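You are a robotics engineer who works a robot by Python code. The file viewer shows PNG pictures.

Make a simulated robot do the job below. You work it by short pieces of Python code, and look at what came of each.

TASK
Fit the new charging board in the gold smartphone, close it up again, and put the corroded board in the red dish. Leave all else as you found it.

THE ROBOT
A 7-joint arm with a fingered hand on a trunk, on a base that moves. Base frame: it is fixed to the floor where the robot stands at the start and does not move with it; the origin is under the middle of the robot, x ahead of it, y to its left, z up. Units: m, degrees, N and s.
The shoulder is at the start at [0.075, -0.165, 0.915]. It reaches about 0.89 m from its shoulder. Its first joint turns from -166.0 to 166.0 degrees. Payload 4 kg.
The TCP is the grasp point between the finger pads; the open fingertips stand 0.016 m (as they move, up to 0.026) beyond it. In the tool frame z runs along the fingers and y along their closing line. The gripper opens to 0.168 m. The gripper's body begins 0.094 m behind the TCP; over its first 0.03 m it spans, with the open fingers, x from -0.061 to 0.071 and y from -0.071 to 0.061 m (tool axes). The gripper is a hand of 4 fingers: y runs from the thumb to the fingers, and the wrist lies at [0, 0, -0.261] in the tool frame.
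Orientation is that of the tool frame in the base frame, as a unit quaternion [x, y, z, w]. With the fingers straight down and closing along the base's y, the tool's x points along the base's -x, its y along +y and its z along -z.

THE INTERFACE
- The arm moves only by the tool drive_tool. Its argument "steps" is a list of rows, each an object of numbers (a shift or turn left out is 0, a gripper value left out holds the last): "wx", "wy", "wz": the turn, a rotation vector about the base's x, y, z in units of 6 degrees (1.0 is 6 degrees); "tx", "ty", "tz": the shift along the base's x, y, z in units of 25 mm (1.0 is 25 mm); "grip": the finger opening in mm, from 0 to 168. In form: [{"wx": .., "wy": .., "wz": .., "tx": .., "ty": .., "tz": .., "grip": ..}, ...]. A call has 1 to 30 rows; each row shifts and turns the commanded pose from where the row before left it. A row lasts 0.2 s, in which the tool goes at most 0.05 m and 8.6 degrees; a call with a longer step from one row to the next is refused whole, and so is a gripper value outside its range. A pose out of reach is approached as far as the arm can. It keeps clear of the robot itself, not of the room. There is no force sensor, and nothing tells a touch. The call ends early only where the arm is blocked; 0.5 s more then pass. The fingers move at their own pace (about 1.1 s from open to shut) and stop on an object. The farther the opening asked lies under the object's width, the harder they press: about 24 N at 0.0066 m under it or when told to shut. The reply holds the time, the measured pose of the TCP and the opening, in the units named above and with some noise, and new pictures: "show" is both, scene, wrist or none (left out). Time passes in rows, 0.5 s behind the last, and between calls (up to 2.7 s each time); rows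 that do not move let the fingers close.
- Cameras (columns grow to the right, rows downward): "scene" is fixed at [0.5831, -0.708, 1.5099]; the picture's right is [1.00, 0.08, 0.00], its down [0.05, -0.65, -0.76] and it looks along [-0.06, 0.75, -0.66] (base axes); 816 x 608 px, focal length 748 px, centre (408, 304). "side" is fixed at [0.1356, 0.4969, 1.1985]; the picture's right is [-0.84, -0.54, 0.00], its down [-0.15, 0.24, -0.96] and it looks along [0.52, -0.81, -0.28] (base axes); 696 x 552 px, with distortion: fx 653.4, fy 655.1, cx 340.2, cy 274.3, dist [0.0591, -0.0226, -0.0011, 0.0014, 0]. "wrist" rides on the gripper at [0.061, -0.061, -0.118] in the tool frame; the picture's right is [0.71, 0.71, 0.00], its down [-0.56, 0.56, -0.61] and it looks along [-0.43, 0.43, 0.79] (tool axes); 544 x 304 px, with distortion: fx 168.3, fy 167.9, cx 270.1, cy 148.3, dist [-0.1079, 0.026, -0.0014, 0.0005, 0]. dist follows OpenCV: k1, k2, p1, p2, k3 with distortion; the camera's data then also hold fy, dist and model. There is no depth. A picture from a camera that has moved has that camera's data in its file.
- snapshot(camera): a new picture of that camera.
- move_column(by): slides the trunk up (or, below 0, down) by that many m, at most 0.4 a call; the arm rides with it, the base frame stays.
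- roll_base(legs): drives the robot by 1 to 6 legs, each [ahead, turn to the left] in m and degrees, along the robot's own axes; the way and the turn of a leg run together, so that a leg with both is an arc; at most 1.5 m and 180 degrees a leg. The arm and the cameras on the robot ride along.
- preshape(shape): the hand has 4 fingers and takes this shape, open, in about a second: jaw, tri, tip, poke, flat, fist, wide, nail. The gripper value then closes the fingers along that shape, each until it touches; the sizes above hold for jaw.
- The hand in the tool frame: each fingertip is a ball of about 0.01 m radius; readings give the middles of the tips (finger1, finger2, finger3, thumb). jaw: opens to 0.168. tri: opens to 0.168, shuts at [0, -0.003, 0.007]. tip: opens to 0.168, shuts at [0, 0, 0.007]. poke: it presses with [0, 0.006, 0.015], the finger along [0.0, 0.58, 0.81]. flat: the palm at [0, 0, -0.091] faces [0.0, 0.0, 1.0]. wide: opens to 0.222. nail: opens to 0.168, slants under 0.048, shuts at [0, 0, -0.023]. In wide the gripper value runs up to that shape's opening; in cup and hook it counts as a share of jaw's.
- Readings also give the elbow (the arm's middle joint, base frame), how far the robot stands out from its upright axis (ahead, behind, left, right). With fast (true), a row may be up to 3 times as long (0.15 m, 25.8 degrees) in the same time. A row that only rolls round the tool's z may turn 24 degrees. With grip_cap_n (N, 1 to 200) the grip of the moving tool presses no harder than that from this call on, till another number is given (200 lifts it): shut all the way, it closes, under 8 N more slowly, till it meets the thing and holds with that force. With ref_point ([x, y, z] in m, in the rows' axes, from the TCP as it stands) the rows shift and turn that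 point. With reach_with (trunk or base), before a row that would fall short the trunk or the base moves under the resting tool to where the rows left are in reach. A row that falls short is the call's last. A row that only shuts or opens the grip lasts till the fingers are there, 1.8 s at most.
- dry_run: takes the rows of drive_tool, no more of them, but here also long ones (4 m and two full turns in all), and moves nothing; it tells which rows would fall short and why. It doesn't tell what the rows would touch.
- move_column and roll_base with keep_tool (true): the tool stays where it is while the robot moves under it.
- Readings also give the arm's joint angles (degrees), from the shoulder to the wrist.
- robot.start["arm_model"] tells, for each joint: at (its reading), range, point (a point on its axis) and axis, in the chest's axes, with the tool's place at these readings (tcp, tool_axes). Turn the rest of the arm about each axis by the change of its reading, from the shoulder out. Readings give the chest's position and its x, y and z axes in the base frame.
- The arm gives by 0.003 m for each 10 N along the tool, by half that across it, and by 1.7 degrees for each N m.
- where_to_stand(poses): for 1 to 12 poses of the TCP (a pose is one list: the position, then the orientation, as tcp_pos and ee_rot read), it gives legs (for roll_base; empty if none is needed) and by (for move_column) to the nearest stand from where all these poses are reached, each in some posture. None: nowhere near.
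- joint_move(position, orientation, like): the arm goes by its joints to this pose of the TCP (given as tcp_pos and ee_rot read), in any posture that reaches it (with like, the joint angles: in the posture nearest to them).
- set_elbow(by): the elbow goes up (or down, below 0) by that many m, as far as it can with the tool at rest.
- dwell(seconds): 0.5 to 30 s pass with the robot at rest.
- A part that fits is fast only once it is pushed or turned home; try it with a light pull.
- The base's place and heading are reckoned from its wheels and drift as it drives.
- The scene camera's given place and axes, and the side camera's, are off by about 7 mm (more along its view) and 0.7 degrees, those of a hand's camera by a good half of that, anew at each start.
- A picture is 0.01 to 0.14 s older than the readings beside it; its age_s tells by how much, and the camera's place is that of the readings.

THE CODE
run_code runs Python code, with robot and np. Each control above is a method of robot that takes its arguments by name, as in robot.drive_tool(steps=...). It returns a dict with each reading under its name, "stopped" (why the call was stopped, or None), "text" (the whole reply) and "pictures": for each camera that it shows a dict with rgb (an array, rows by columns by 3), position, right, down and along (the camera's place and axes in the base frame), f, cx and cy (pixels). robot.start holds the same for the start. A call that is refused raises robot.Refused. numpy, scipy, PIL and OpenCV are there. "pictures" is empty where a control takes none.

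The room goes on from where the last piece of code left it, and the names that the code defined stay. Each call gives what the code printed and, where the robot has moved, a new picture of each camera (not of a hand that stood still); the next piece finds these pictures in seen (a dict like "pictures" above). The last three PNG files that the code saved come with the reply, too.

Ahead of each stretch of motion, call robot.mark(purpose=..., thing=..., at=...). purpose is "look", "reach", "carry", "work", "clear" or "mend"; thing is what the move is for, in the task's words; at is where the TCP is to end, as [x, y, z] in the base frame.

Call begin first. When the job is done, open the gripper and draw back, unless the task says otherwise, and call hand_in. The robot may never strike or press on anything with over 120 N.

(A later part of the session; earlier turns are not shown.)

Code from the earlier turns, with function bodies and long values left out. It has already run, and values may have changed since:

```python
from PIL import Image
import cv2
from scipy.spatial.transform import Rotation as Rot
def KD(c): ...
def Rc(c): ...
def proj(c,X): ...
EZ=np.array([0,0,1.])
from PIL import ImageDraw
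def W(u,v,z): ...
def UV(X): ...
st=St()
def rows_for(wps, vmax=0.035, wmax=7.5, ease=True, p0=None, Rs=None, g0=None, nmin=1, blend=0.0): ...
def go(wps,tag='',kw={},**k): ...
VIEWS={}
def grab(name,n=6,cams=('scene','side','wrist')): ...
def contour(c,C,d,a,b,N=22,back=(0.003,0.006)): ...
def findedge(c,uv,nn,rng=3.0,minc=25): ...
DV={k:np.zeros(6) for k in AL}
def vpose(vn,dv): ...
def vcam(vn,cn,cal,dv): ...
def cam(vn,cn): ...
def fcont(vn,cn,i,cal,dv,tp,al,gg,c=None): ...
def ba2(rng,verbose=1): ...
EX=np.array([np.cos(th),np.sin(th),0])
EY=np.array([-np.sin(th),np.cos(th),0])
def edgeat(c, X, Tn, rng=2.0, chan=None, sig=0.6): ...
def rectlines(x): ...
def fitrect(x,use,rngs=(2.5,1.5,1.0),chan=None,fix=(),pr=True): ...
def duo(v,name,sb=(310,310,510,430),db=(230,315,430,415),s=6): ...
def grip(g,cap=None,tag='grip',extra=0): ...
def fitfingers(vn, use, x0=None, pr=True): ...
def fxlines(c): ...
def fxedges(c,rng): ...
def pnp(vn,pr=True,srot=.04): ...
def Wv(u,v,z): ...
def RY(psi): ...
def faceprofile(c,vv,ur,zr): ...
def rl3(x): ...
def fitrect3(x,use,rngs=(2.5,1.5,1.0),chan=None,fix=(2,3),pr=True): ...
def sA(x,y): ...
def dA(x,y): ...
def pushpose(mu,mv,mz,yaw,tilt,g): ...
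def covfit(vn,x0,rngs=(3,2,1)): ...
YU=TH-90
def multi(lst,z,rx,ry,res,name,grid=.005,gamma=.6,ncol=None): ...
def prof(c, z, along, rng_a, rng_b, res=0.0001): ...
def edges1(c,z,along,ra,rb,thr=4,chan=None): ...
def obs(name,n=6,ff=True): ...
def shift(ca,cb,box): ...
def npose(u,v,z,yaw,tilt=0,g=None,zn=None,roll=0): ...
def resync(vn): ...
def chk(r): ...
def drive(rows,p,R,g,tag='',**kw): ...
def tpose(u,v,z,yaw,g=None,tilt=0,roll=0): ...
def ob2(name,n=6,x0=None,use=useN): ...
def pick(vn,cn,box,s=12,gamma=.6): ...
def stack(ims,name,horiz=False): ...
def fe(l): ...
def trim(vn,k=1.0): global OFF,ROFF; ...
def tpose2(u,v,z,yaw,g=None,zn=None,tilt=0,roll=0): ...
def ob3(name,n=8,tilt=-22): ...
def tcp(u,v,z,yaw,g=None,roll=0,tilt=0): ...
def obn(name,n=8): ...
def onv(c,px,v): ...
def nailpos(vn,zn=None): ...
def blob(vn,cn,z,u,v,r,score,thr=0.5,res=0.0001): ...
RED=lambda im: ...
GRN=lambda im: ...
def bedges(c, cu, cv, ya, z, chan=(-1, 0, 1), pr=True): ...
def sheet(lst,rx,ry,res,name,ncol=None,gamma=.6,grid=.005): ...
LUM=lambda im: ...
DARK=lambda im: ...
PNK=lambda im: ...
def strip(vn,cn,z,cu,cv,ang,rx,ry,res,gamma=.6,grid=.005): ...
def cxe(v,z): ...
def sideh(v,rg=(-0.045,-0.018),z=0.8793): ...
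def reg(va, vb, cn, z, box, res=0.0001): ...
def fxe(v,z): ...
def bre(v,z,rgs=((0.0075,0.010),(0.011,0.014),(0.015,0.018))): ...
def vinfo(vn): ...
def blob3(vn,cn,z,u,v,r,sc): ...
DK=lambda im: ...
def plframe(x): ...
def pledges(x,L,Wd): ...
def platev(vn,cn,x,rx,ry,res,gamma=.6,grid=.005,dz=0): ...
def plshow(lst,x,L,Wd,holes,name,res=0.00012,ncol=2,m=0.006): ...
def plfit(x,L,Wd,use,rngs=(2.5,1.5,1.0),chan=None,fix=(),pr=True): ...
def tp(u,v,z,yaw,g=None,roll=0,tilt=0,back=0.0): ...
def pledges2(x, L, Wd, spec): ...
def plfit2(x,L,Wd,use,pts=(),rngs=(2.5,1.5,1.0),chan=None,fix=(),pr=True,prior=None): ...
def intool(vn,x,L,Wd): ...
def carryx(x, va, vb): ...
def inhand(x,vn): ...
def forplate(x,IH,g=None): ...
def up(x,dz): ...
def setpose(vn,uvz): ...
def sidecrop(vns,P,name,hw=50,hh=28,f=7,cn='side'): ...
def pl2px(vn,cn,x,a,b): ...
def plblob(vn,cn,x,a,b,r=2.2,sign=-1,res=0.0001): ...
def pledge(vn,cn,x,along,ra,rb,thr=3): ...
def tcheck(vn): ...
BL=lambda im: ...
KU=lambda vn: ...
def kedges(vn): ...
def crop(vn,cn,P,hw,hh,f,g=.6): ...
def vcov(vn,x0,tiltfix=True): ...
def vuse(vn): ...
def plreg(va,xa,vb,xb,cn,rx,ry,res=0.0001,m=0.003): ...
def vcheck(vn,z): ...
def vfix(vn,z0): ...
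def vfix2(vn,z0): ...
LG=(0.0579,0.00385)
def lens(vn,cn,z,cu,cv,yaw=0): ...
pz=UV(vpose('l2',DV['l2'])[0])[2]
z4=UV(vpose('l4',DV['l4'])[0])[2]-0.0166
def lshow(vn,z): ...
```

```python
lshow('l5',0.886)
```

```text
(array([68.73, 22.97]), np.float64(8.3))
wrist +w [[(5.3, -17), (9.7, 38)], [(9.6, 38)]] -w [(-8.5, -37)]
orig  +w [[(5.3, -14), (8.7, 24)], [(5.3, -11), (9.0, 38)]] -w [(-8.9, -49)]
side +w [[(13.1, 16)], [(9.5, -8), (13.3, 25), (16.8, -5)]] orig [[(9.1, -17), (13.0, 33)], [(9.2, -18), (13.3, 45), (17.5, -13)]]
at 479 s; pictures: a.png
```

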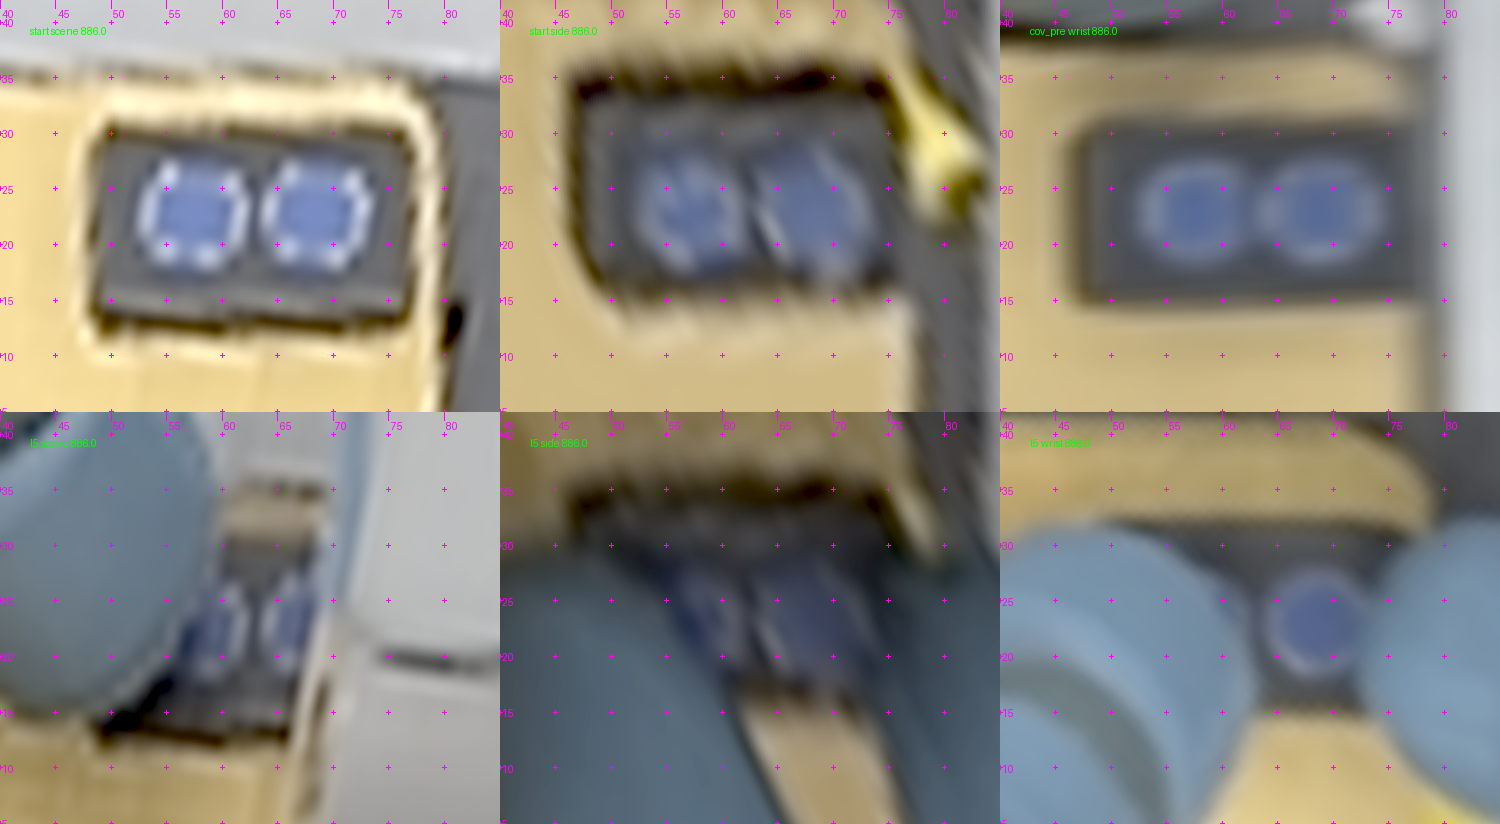

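```python
def cmdp(u,v,z,yaw,g=None,**k):
    return tcp(u/1000,v/1000,z/1000,yaw,g,**k)
w=cmdp(62.9,22.9,908.0,YU)
print(UV(w[0])*1000, UV(st.p)*1000)
robot.mark(purpose='work',thing='lens cover',at=[float(x) for x in W(0.0629,0.0229,0.904)])
grip(15,4,'open')
go([w],'rise',nmin=2)
grip(0,2,'close',extra=1)
grab('l6'); pnp('l6'); vinfo('l6'); lshow('l6',0.886)
```

```text
[ 64.1  22.6 908.9] [ 64.4   23.05 902.  ]
open t 479.9 stop None uvz [ 62.7  21.9 902. ] err [-1.74 -1.17  0.  ] rot [-0.25  0.12 -0.05] open 0.0153
   tips [[124.3, 0.0, -10.8], [0.5, 16.0, 6.0], [-122.5, 0.0, -11.7], [0.2, -17.5, 5.9]]
   j [-6.5, 20.0, 12.5, 100.9, -0.4, 66.8, -26.0]
rise t 480.6 stop None uvz [ 63.7  22.3 907.7] err [-0.43 -0.34 -1.2 ] rot [-0.26  0.18  0.15] open 0.0142
   tips [[123.5, -0.8, -12.9], [0.2, 16.9, 6.6], [-124.5, -0.3, -13.1], [0.0, -17.4, 6.8]]
   j [-6.5, 19.9, 12.1, 100.2, -0.4, 67.9, -25.9]
close t 481.9 stop None uvz [ 63.7  22.3 907.9] err [-0.43 -0.34 -1.  ] rot [-0.26  0.18  0.15] open 0.0
   tips [[118.6, 0.0, -7.1], [0.1, 8.3, 7.2], [-118.6, -0.4, -9.2], [-0.2, -7.9, 7.3]]
   j [-6.5, 19.9, 12.1, 100.2, -0.4, 67.9, -25.9]
l6 n [('+u', 15), ('-u', 14), ('+v', 13), ('-v', 1)] rms 0.08 dv [ 0.  0. -0.] [-1.1  0.5 -0.1] sd [0.11 0.12 0.14] 
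    TCP [ 62.73  22.67 908.21] -cmd [-1.37  0.07 -0.69] rot [-0.24  0.26  0.04]
l6 cmd [ 64.1  22.6 908.9] g 0 pose [ 62.7  22.7 908.2] dv yaw -90.0 z-axis [-0.004  0.004] op 0.0 [[8.3, 7.2], [-7.9, 7.3]]
(array([68.38, 22.25]), np.float64(9.6))
wrist +w [[(7.1, -35), (9.5, 36)], [(5.4, -15), (9.4, 35)]] -w []
orig  +w [[(5.3, -14), (8.7, 24)], [(5.3, -11), (9.0, 38)]] -w [(-8.9, -49)]
side +w [[(13.3, 13)], [(9.6, -5), (13.3, 21)]] orig [[(9.1, -17), (13.0, 33)], [(9.2, -18), (13.3, 45), (17.5, -13)]]
at 482 s; pictures: scene, wrist, side, a.png
```

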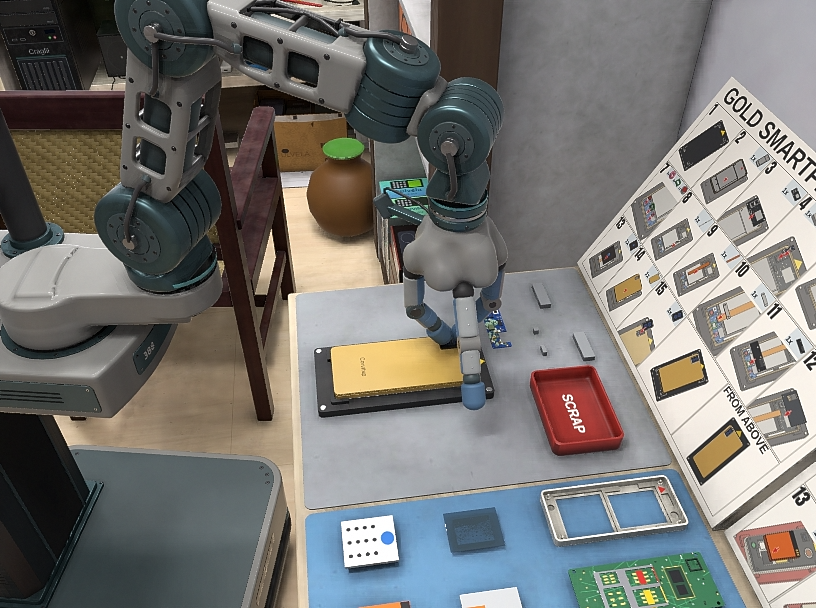

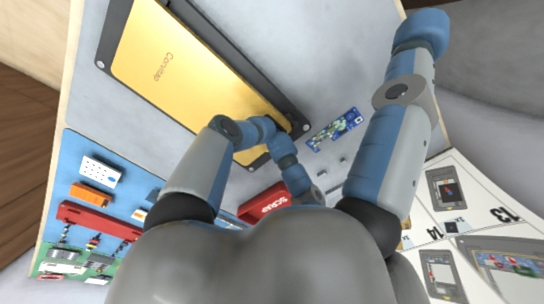

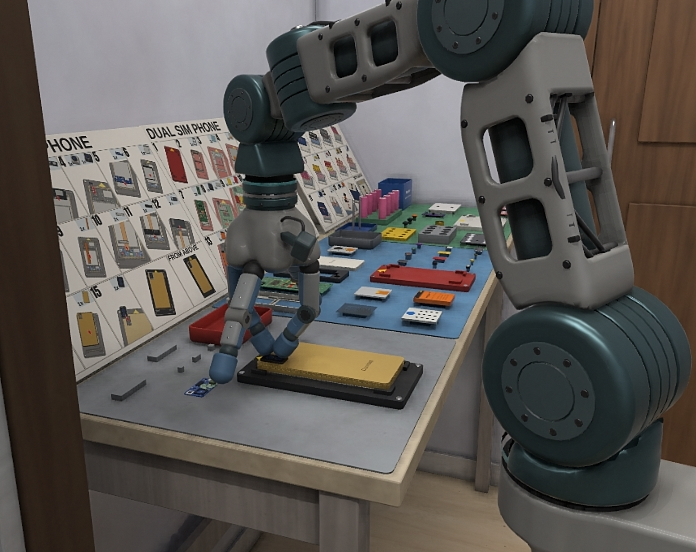

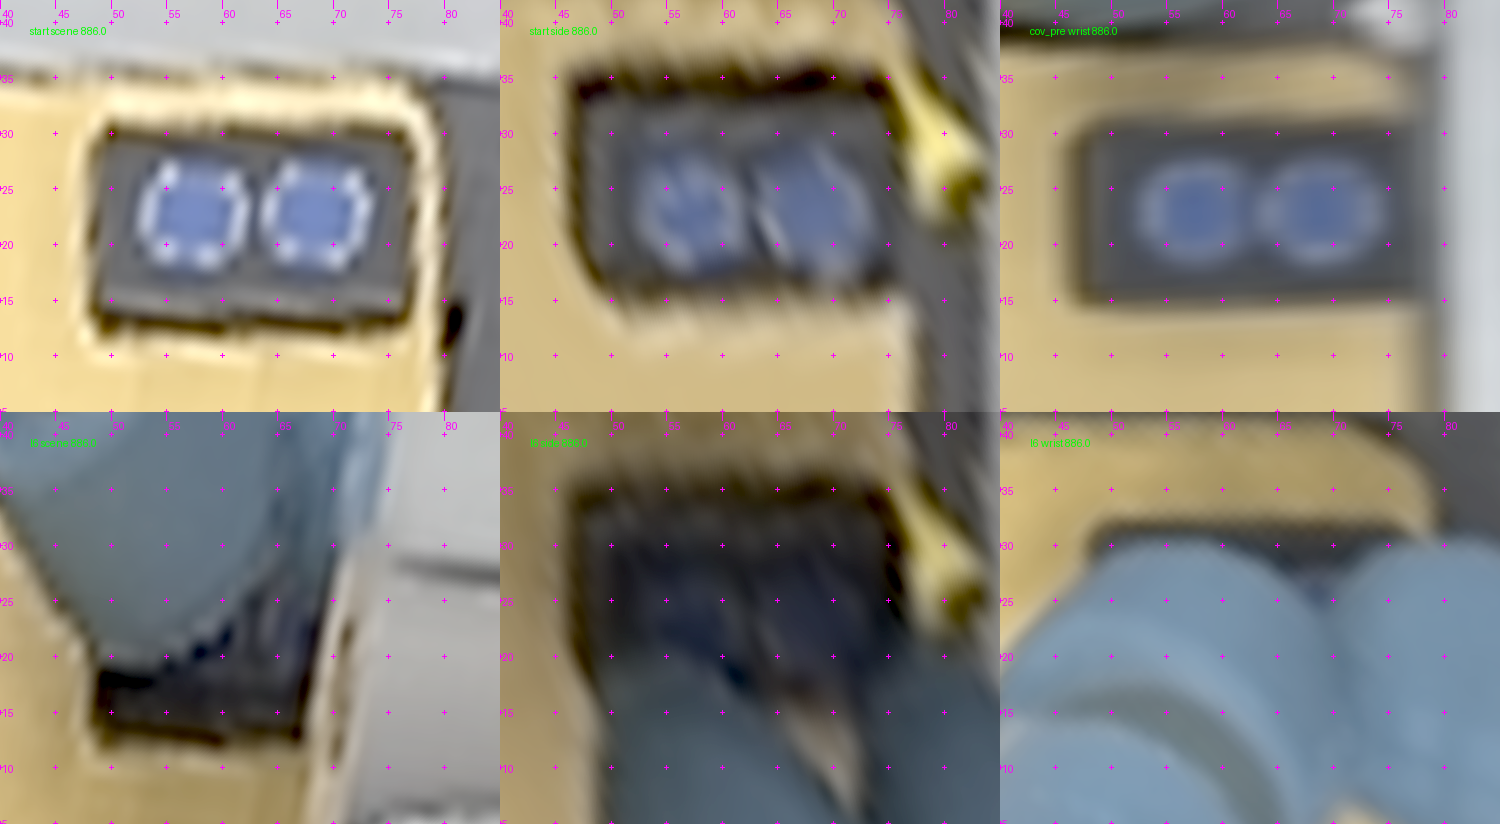

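```python
robot.mark(purpose='work',thing='lens cover',at=[float(x) for x in W(0.0629,0.0229,0.9035)])
p=st.p.copy(); p[2]=0.8965
rows,pp,RR,gg=rows_for([(p,None,None)],vmax=0.004)
drive(rows+[dict(tx=0.)],pp,RR,gg,'press')
grab('l7'); pnp('l7'); vinfo('l7'); lshow('l7',0.886)
```

```text
press t 483.5 stop None uvz [ 62.9  22.3 904.2] err [-1.23 -0.26  7.7 ] rot [-0.29 -0.23  0.15] open 0.0
   tips [[115.7, -0.3, -6.4], [-0.1, 7.2, 7.4], [-119.1, -0.5, -7.6], [-0.2, -7.9, 7.3]]
   j [-6.4, 19.9, 12.4, 100.8, -0.4, 66.7, -26.1]
l7 n [('+u', 15), ('-u', 14), ('+v', 14), ('-v', 2)] rms 0.1 dv [0.01 0.   0.  ] [-0.8 -0.7 -0.9] sd [0.11 0.11 0.13] 
    TCP [ 62.46  21.62 904.52] -cmd [-1.64 -0.98  8.02] rot [-0.3  -0.18  0.08]
l7 cmd [ 64.1  22.6 896.5] g 0 pose [ 62.5  21.6 904.5] dv yaw -89.9 z-axis [0.003 0.001] op 0.0 [[7.2, 7.4], [-7.9, 7.3]]
(array([68.71, 22.26]), np.float64(9.6))
wrist +w [[(7.2, -33), (9.5, 34)], [(6.3, -16), (9.4, 39)]] -w []
orig  +w [[(5.3, -14), (8.7, 24)], [(5.3, -11), (9.0, 38)]] -w [(-8.9, -49)]
side +w [[(13.4, 14)], [(13.5, 21)]] orig [[(9.1, -17), (13.0, 33)], [(9.2, -18), (13.3, 45), (17.5, -13)]]
at 484 s; pictures: scene, wrist, side, a.png
```

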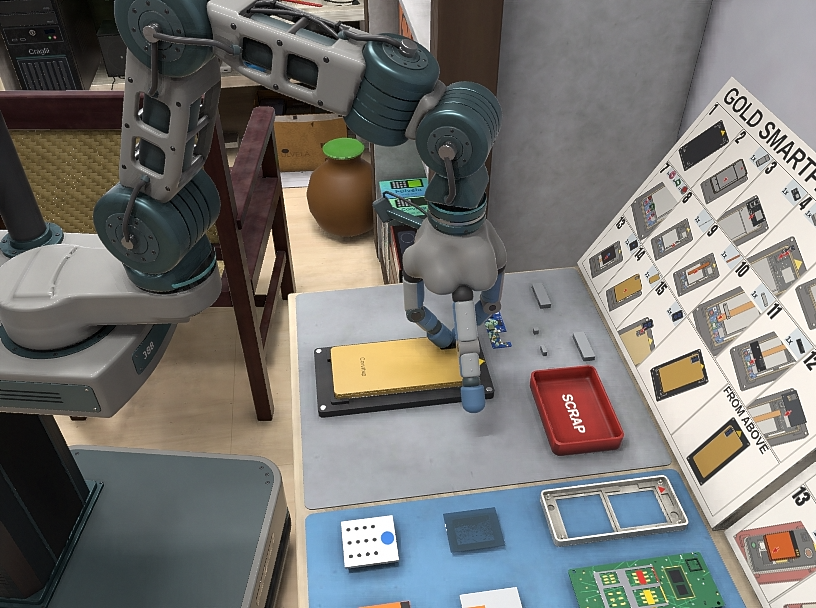

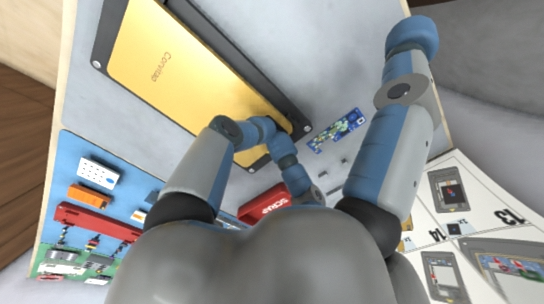

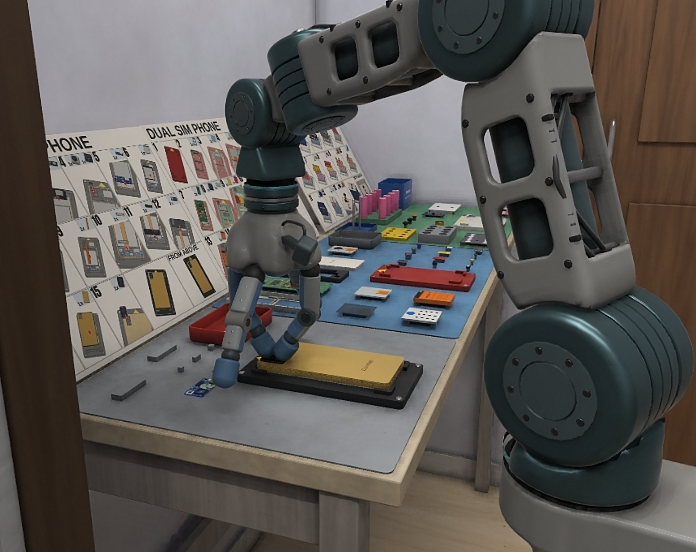

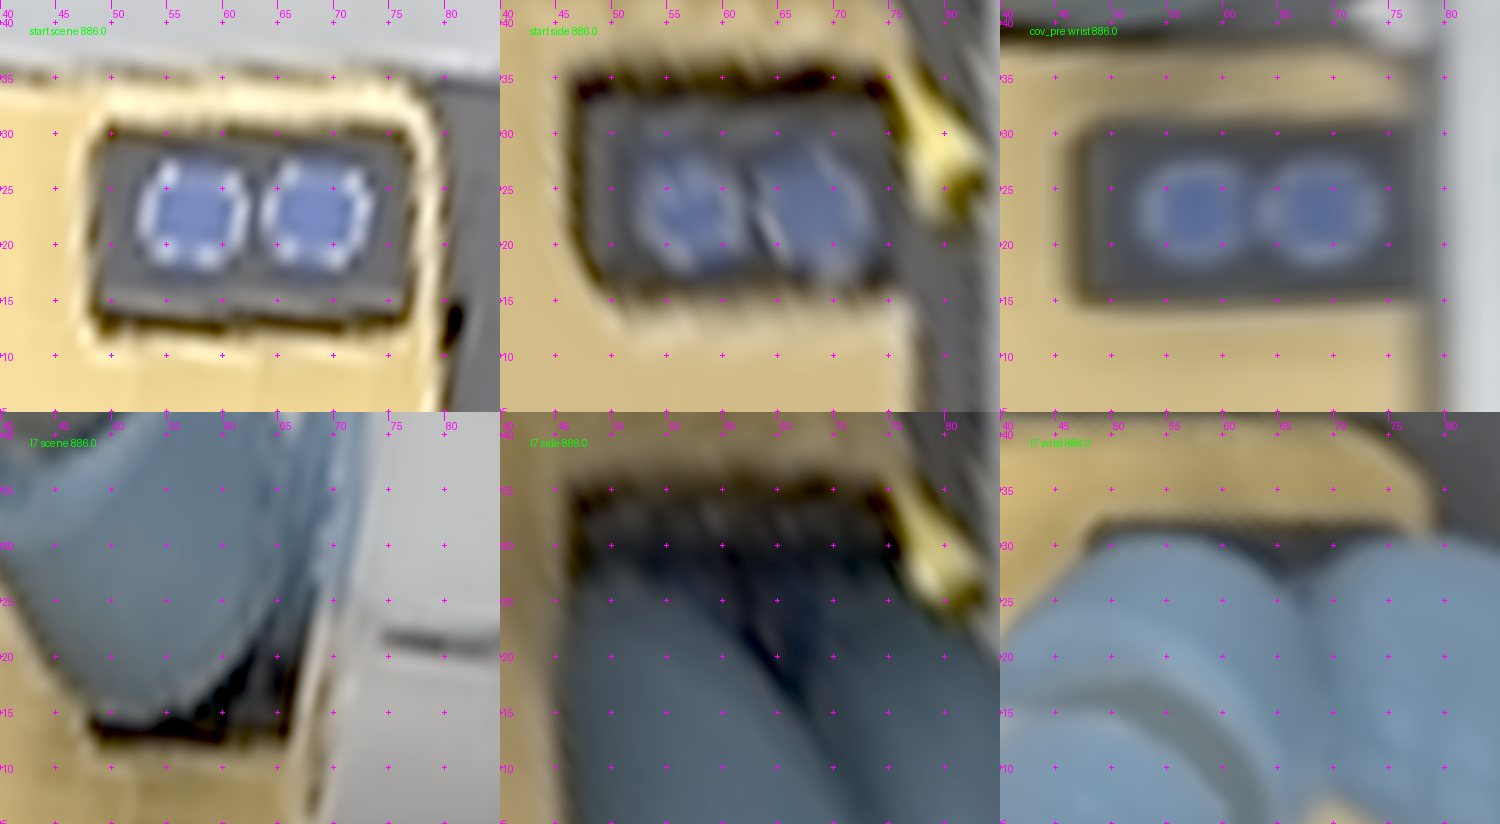

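```python
print([k for k in VIEWS])
sheet([('l7','scene',0.8632),('l7','wrist',0.8632),('l5','wrist',0.8632)],(0.100,0.150),(0.025,0.115),0.0001,'a.png',ncol=3)
sheet([('l7','scene',0.8835),('l7','scene',0.864)],(0.130,0.300),(-0.215,-0.020),0.00022,'b.png',ncol=2,grid=0.01)
```

```text
['start', 'appr1', 'appr2', 'appr2b', 'cov_pre', 'cov_grip', 'cov_pull', 'cov_pre2', 'cov_pre3', 'cov_grip2', 'cov_pull2', 'cov_grip3', 'cov_pull3', 'cov_up', 'push0', 'push1', 'push2', 'g4', 'g4b', 'park0', 'park1', 'nail0', 'nail1', 'nail2', 'tab0', 'tab1', 'tab2', 'tab3', 'tab4', 'tab5', 'tab6', 'tab7', 'tab8', 'coil1', 'coil2', 'coil3', 'coil4', 'coil5', 'coil6', 'coil7', 'coil8', 'coil9', 'spk0', 'spk1', 'spk2', 'spk3', 'spk4', 'spk5', 'spk6', 'spk7', 'spk8', 'spk9', 'spk10', 'spk11', 'in0', 'top0', 'top1', 'top2', 'top3', 'top4', 'top5', 'top6', 'brk0', 'brk1', 'brk2', 'brk3', 'brk4', 'brk5', 'brk6', 'brk7', 'brk8', 'brk8b', 'flx0', 'flx1', 'flx2', 'flx3', 'flx3b', 'flx4', 'flx5', 'flx6', 'flx7', 'flx8', 'flx9', 'flx10', 'cx0', 'cx0b', 'cx1', 'cx2', 'cx3', 'cx4', 'ob0', 'ob1', 'ob2', 'ob3', 'ob3b', 'gs0', 'gs1', 'gs2', 'gs3', 'gs4', 'gs5', 'gs6', 'gs7', 'gs8', 'gs9', 'gs10', 'ob4', 'ob5', 'ob6', 'ob7', 'pk0', 'pk1', 'pk2', 'pk3', 'pk4', 'pk5', 'pk6', 'pk7', 'mt0', 'mt1', 'mt2', 'mt2b', 'mt3', 'ob8', 'ob9', 'ob10', 'ob11', 'ob12', 'ob13', 'ob14', 'nb0', 'nb1', 'nb2', 'nb3', 'nb4', 'nb5', 'nb6', 'nb7', 'nb8', 'nb9', 'nb10', 'm0', 'm1', 'm2', 'm3', 'm4', 'm5', 'm6', 'p0', 'p1', 'p2', 'p3', 'p4', 'p5', 'g0', 'g1', 'g2', 'g3', 'g5', 'g5b', 'g6', 'g7', 'o0', 'o1', 'o2', 'o3', 'c0', 'c1', 'c2', 'c3', 'c4', 'c5', 'c6', 'c7', 'c8', 'c9', 'c10', 'c11', 'c12', 'c13', 'c14', 'c15', 'c16', 'f0', 'f1', 'f2', 'f3', 'f4', 'f5', 'f6', 'f7', 'f8', 'b0', 'b1', 'b2', 'b3', 'b4', 'b5', 'b6', 'b7', 'b8',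 'b9', 'b10', 'b11', 's0', 's1', 's2', 's3', 's4', 's5', 's6', 's7', 's8', 's9', 's10', 's11', 's12', 's13', 's14', 't0', 't1', 't2', 't3', 't4', 't5', 't6', 't7', 't8', 'k0', 'k1', 'k2', 'k3', 'k4', 'k5', 'k6', 'k7', 'k8', 'v0', 'v1', 'v2', 'v3', 'v4', 'v5', 'v6', 'v7', 'v8', 'l0', 'l1', 'l2', 'l3', 'l4', 'l5', 'l6', 'l7']
at 484 s; pictures: a.png, b.png
```

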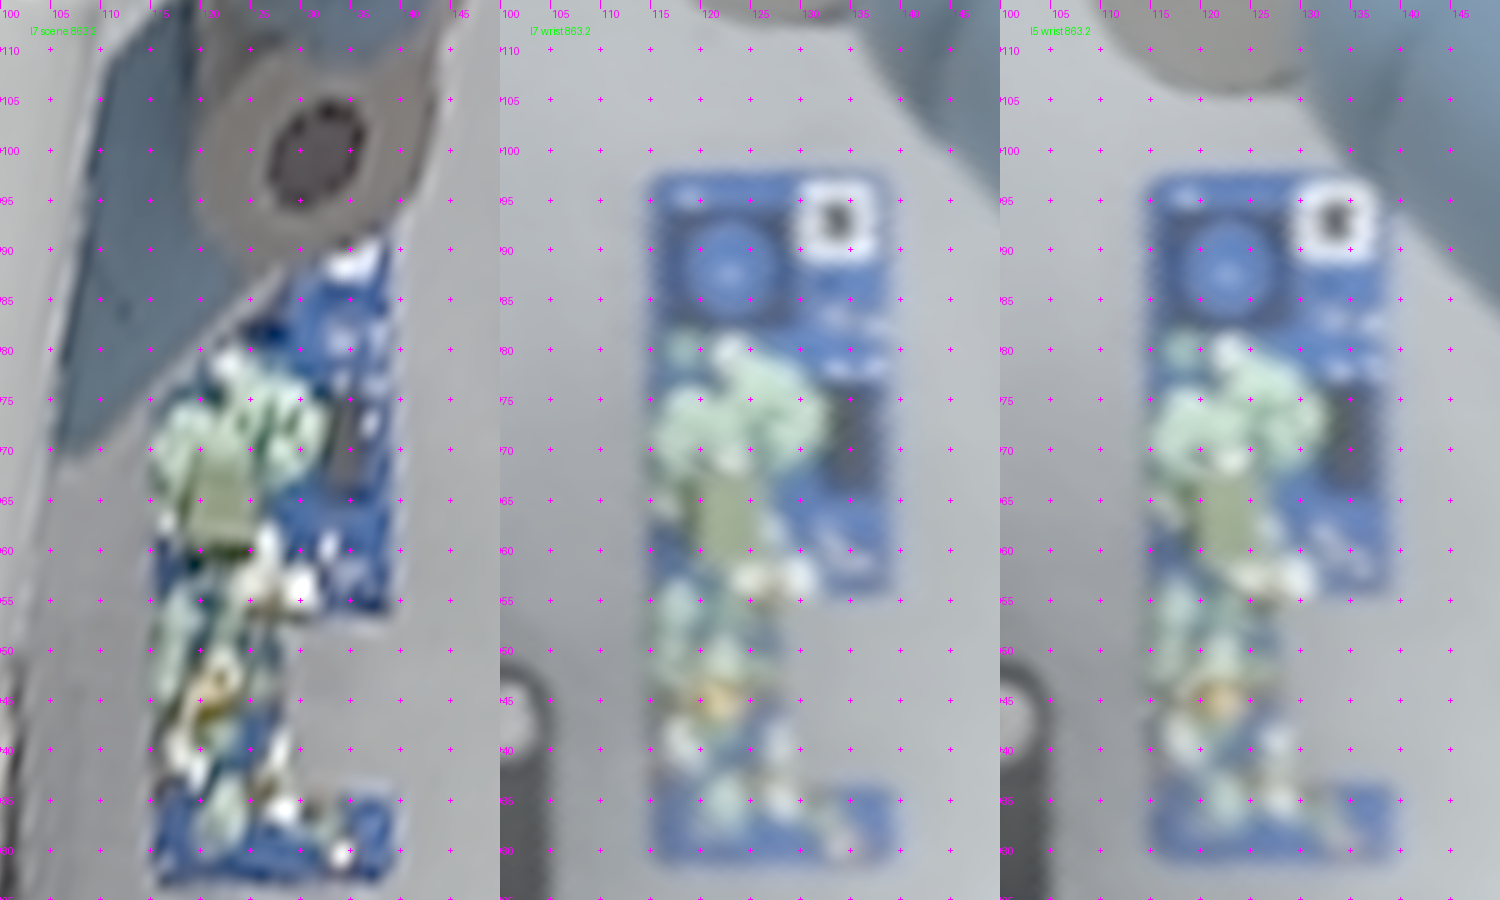

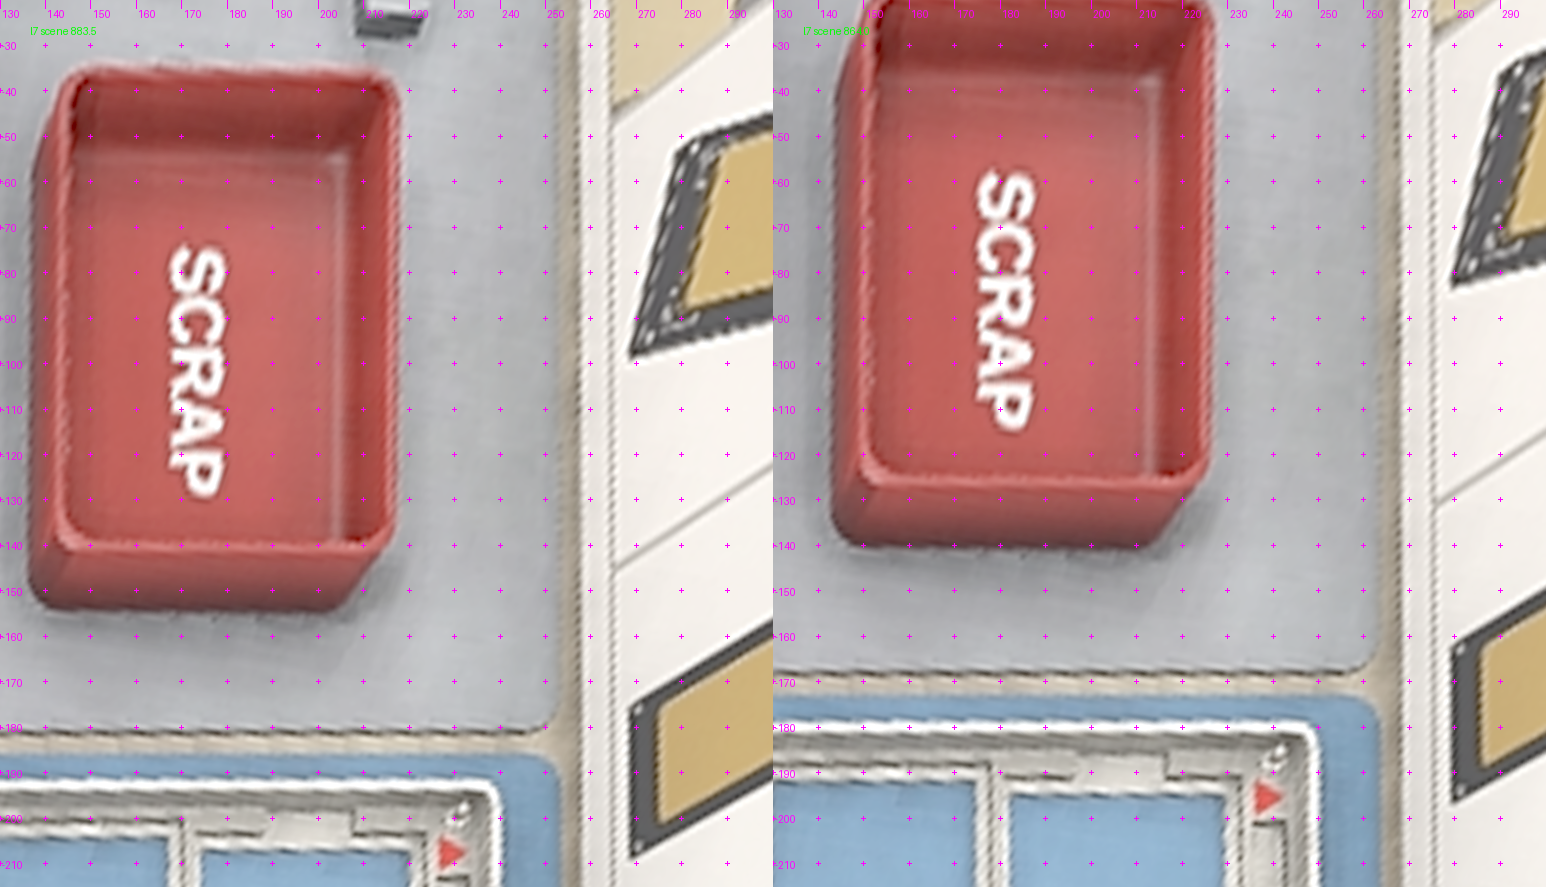

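```python
for vn in ['o0','o1','o2','o3','c0']: vinfo(vn)
sheet([('o2','wrist',0.8632),('o3','wrist',0.8632),('c0','wrist',0.8632),('c0','scene',0.8632),('c16','scene',0.8632),('f8','scene',0.8632),('s14','scene',0.8632),('t8','scene',0.8632),('k8','scene',0.8632),('v8','scene',0.8632)],(0.100,0.150),(0.020,0.115),0.00015,'a.png',ncol=5)
im=VIEWS['start']['scene']['f32']; a=cv2.resize(im[40:608,520:816].astype(np.uint8),None,fx=2.5,fy=2.5,interpolation=cv2.INTER_CUBIC)
im=VIEWS['start']['side']['f32']; b=cv2.resize(im[90:450,0:400].astype(np.uint8),None,fx=2.5,fy=2.5,interpolation=cv2.INTER_CUBIC)
stack([a,b],'b.png',horiz=True)
```

```text
o0 cmd [-14.2  -7.1 905.8] g 11 pose [-14.9  -6.7 904.4] dv yaw -0.7 z-axis [-0.    -0.003] op 0.0139 [[13.2, 5.2], [-13.6, 4.5]]
o1 cmd [-13.7  -7.4 899.3] g 11 pose [-14.3  -7.6 897.9] dv yaw -0.8 z-axis [-0.    -0.001] op 0.0111 [[14.6, 6.4], [-15.5, 6.9]]
o2 cmd [-13.7  -7.4 907.3] g 0 pose [-14.1  -7.1 905.2] dv yaw -0.8 z-axis [-0.001 -0.002] op 0.0049 [[12.9, 7.6], [-10.9, 6.7]]
o3 cmd [120.5  62.1 883.2] g 0 pose [120.3  61.8 881.9] dv yaw -0.2 z-axis [ 0.006 -0.005] op 0.0049 [[12.4, 7.1], [-10.9, 6.7]]
c0 cmd [-64.3 123.  891. ] g 87 pose [-64.9 122.6 889.1] dv yaw -122.0 z-axis [-0.003 -0.008] op 0.0867 [[53.5, 6.8], [-53.2, 7.5]]
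at 484 s; pictures: a.png, b.png
```

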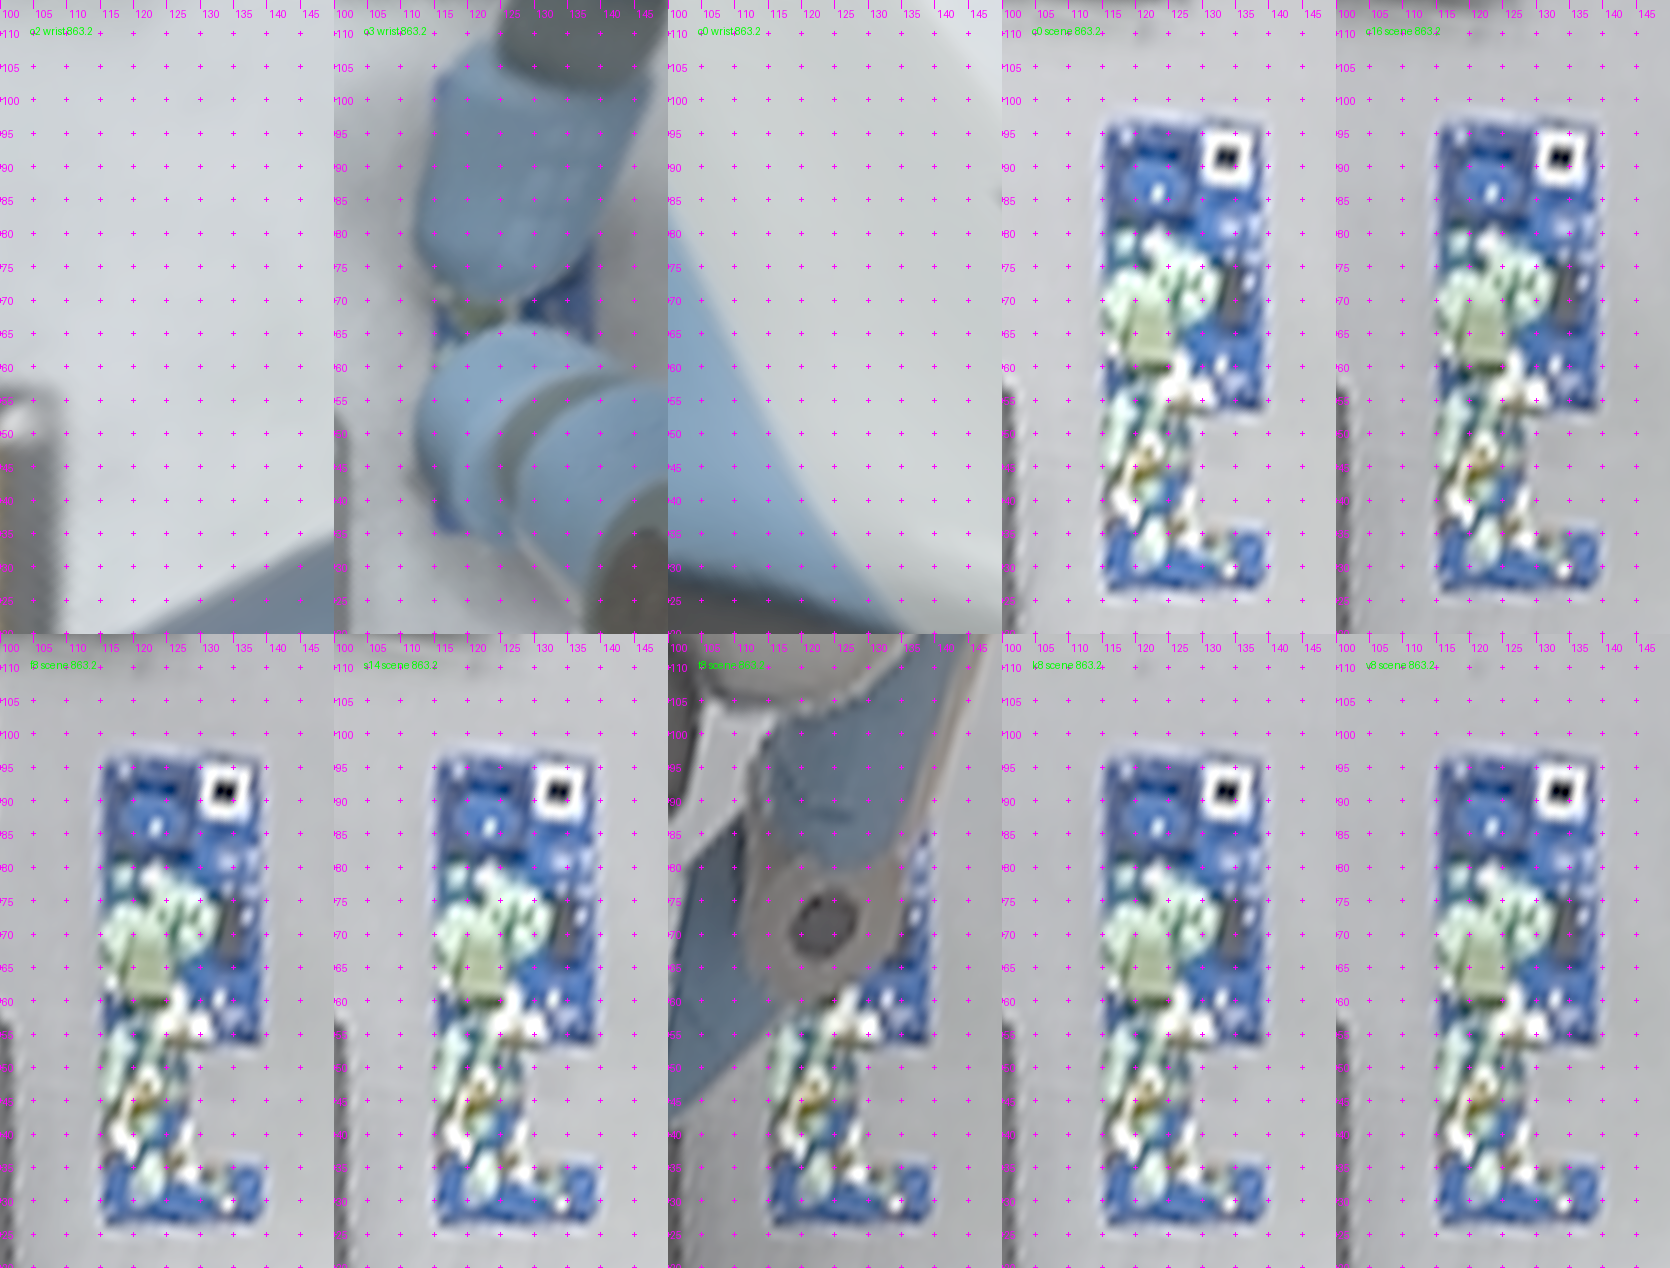

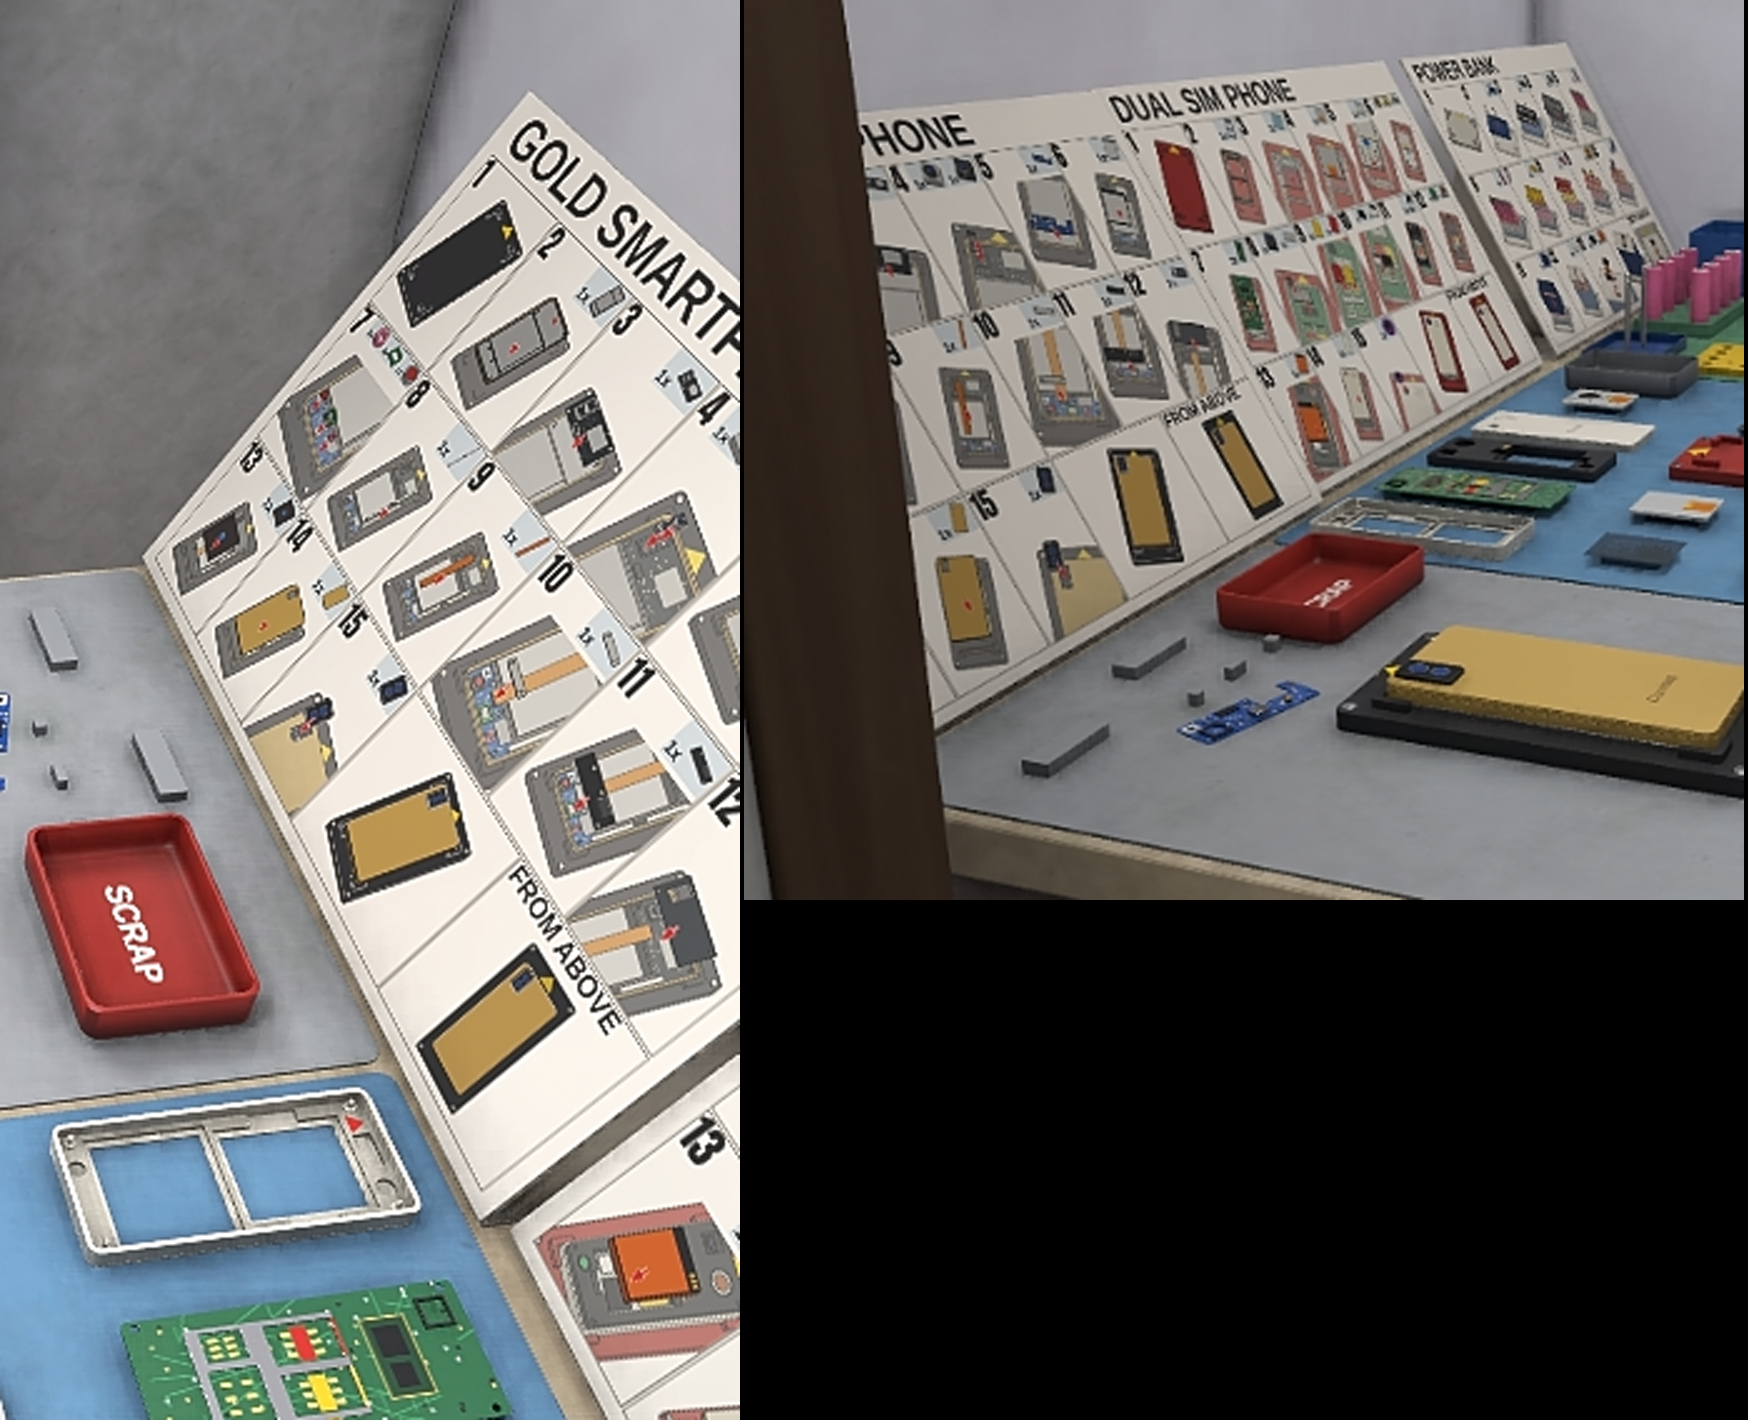

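```python
def ray(c,px):
    K,d=KD(c); q=cv2.undistortPoints(np.array([[px]],float),K,np.array(d,float))[0,0]
    D=Rc(c).T@np.r_[q,1]; return np.array(c['position'],float),D/np.linalg.norm(D)
c=cam('start','scene')
o,D=ray(c,(520+143/2.5,40+557/2.5)); t=(0.861-o[2])/D[2]; P0=UV(o+t*D); print('foot L',P0*1000)
o,D=ray(c,(520+482/2.5,40+1222/2.5)); t=(0.861-o[2])/D[2]; P1=UV(o+t*D); print('foot R',P1*1000)
o,D=ray(c,(520+529/2.5,40+92/2.5)); t=(P0[1]-UV(o)[1])/(D@EY); P2=UV(o+t*D); print('top L',P2*1000,'lean',np.degrees(np.arctan2(P2[0]-P0[0],P2[2]-P0[2])))
def vplane(vn,cn,v,ru,rz,res):
    us=np.arange(ru[0],ru[1],res); zs=np.arange(rz[1],rz[0],-res)
    U,Z=np.meshgrid(us,zs); X=W(0,v,0)[None,None]+U[...,None]*EX+Z[...,None]*EZ
    q=proj(cam(vn,cn),X).astype(np.float32); im=cv2.remap(VIEWS[vn][cn]['f32'].astype(np.float32),q[...,0],q[...,1],cv2.INTER_CUBIC)
    I=Image.fromarray((255*(np.clip(im,0,255)/255)**.6).astype(np.uint8)); d=ImageDraw.Draw(I)
    for u in np.arange(np.ceil(ru[0]/.01)*.01,ru[1],.01):
        d.text(((u-ru[0])/res,2),'%d'%round(u*1000),fill=(255,0,255))
        for z in np.arange(np.ceil(rz[0]/.01)*.01,rz[1],.01):
            x,y=(u-ru[0])/res,(rz[1]-z)/res; d.ellipse([x-1.5,y-1.5,x+1.5,y+1.5],fill=(255,0,255)); d.text((2,y),'%d'%round(z*1000),fill=(255,0,255))
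    return np.array(I)
stack([vplane('l5','side',0.0223,(-0.01,0.135),(0.87,1.0),0.00018),vplane('l7','side',0.022,(-0.01,0.135),(0.87,1.0),0.00018)],'a.png',horiz=True)
```

```text
foot L [269.6767 175.5948 861.    ]
foot R [ 271.3152 -244.0348  861.    ]
top L [ 418.0333  175.5948 1121.5298] lean 29.658996833795833
at 484 s; pictures: a.png
```

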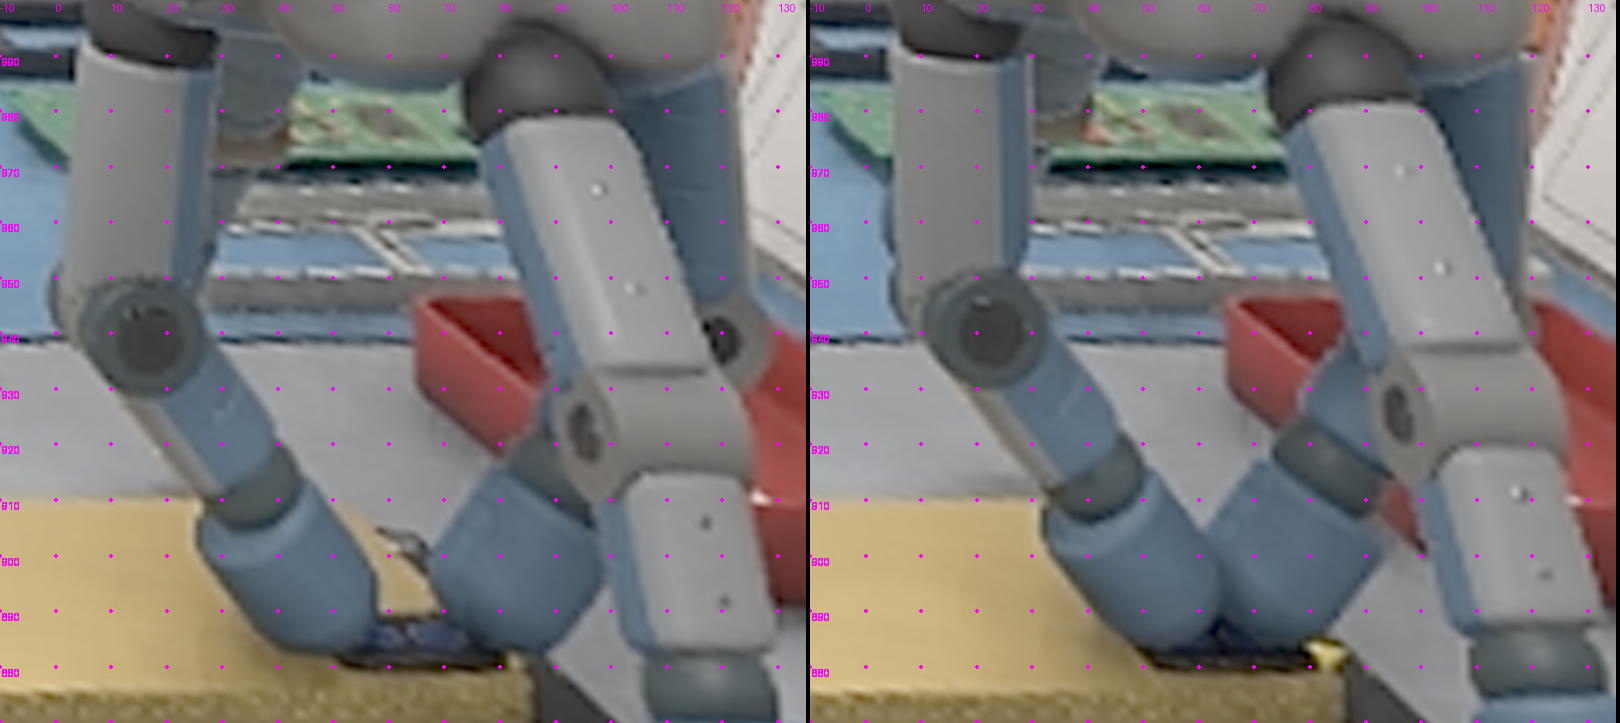

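```python
sheet([('o0','wrist',0.880),('o1','wrist',0.880),('g7','wrist',0.880),('g7','scene',0.880),('o0','scene',0.880)],(-0.035,0.015),(-0.045,0.045),0.00014,'a.png',ncol=5)
sheet([('l5','wrist',0.8632),('l4','wrist',0.8632),('l3','wrist',0.8632),('v8','scene',0.8632),('v8','side',0.8632)],(0.100,0.150),(0.017,0.107),0.00014,'b.png',ncol=5)
```

```text
at 484 s; pictures: a.png, b.png
```

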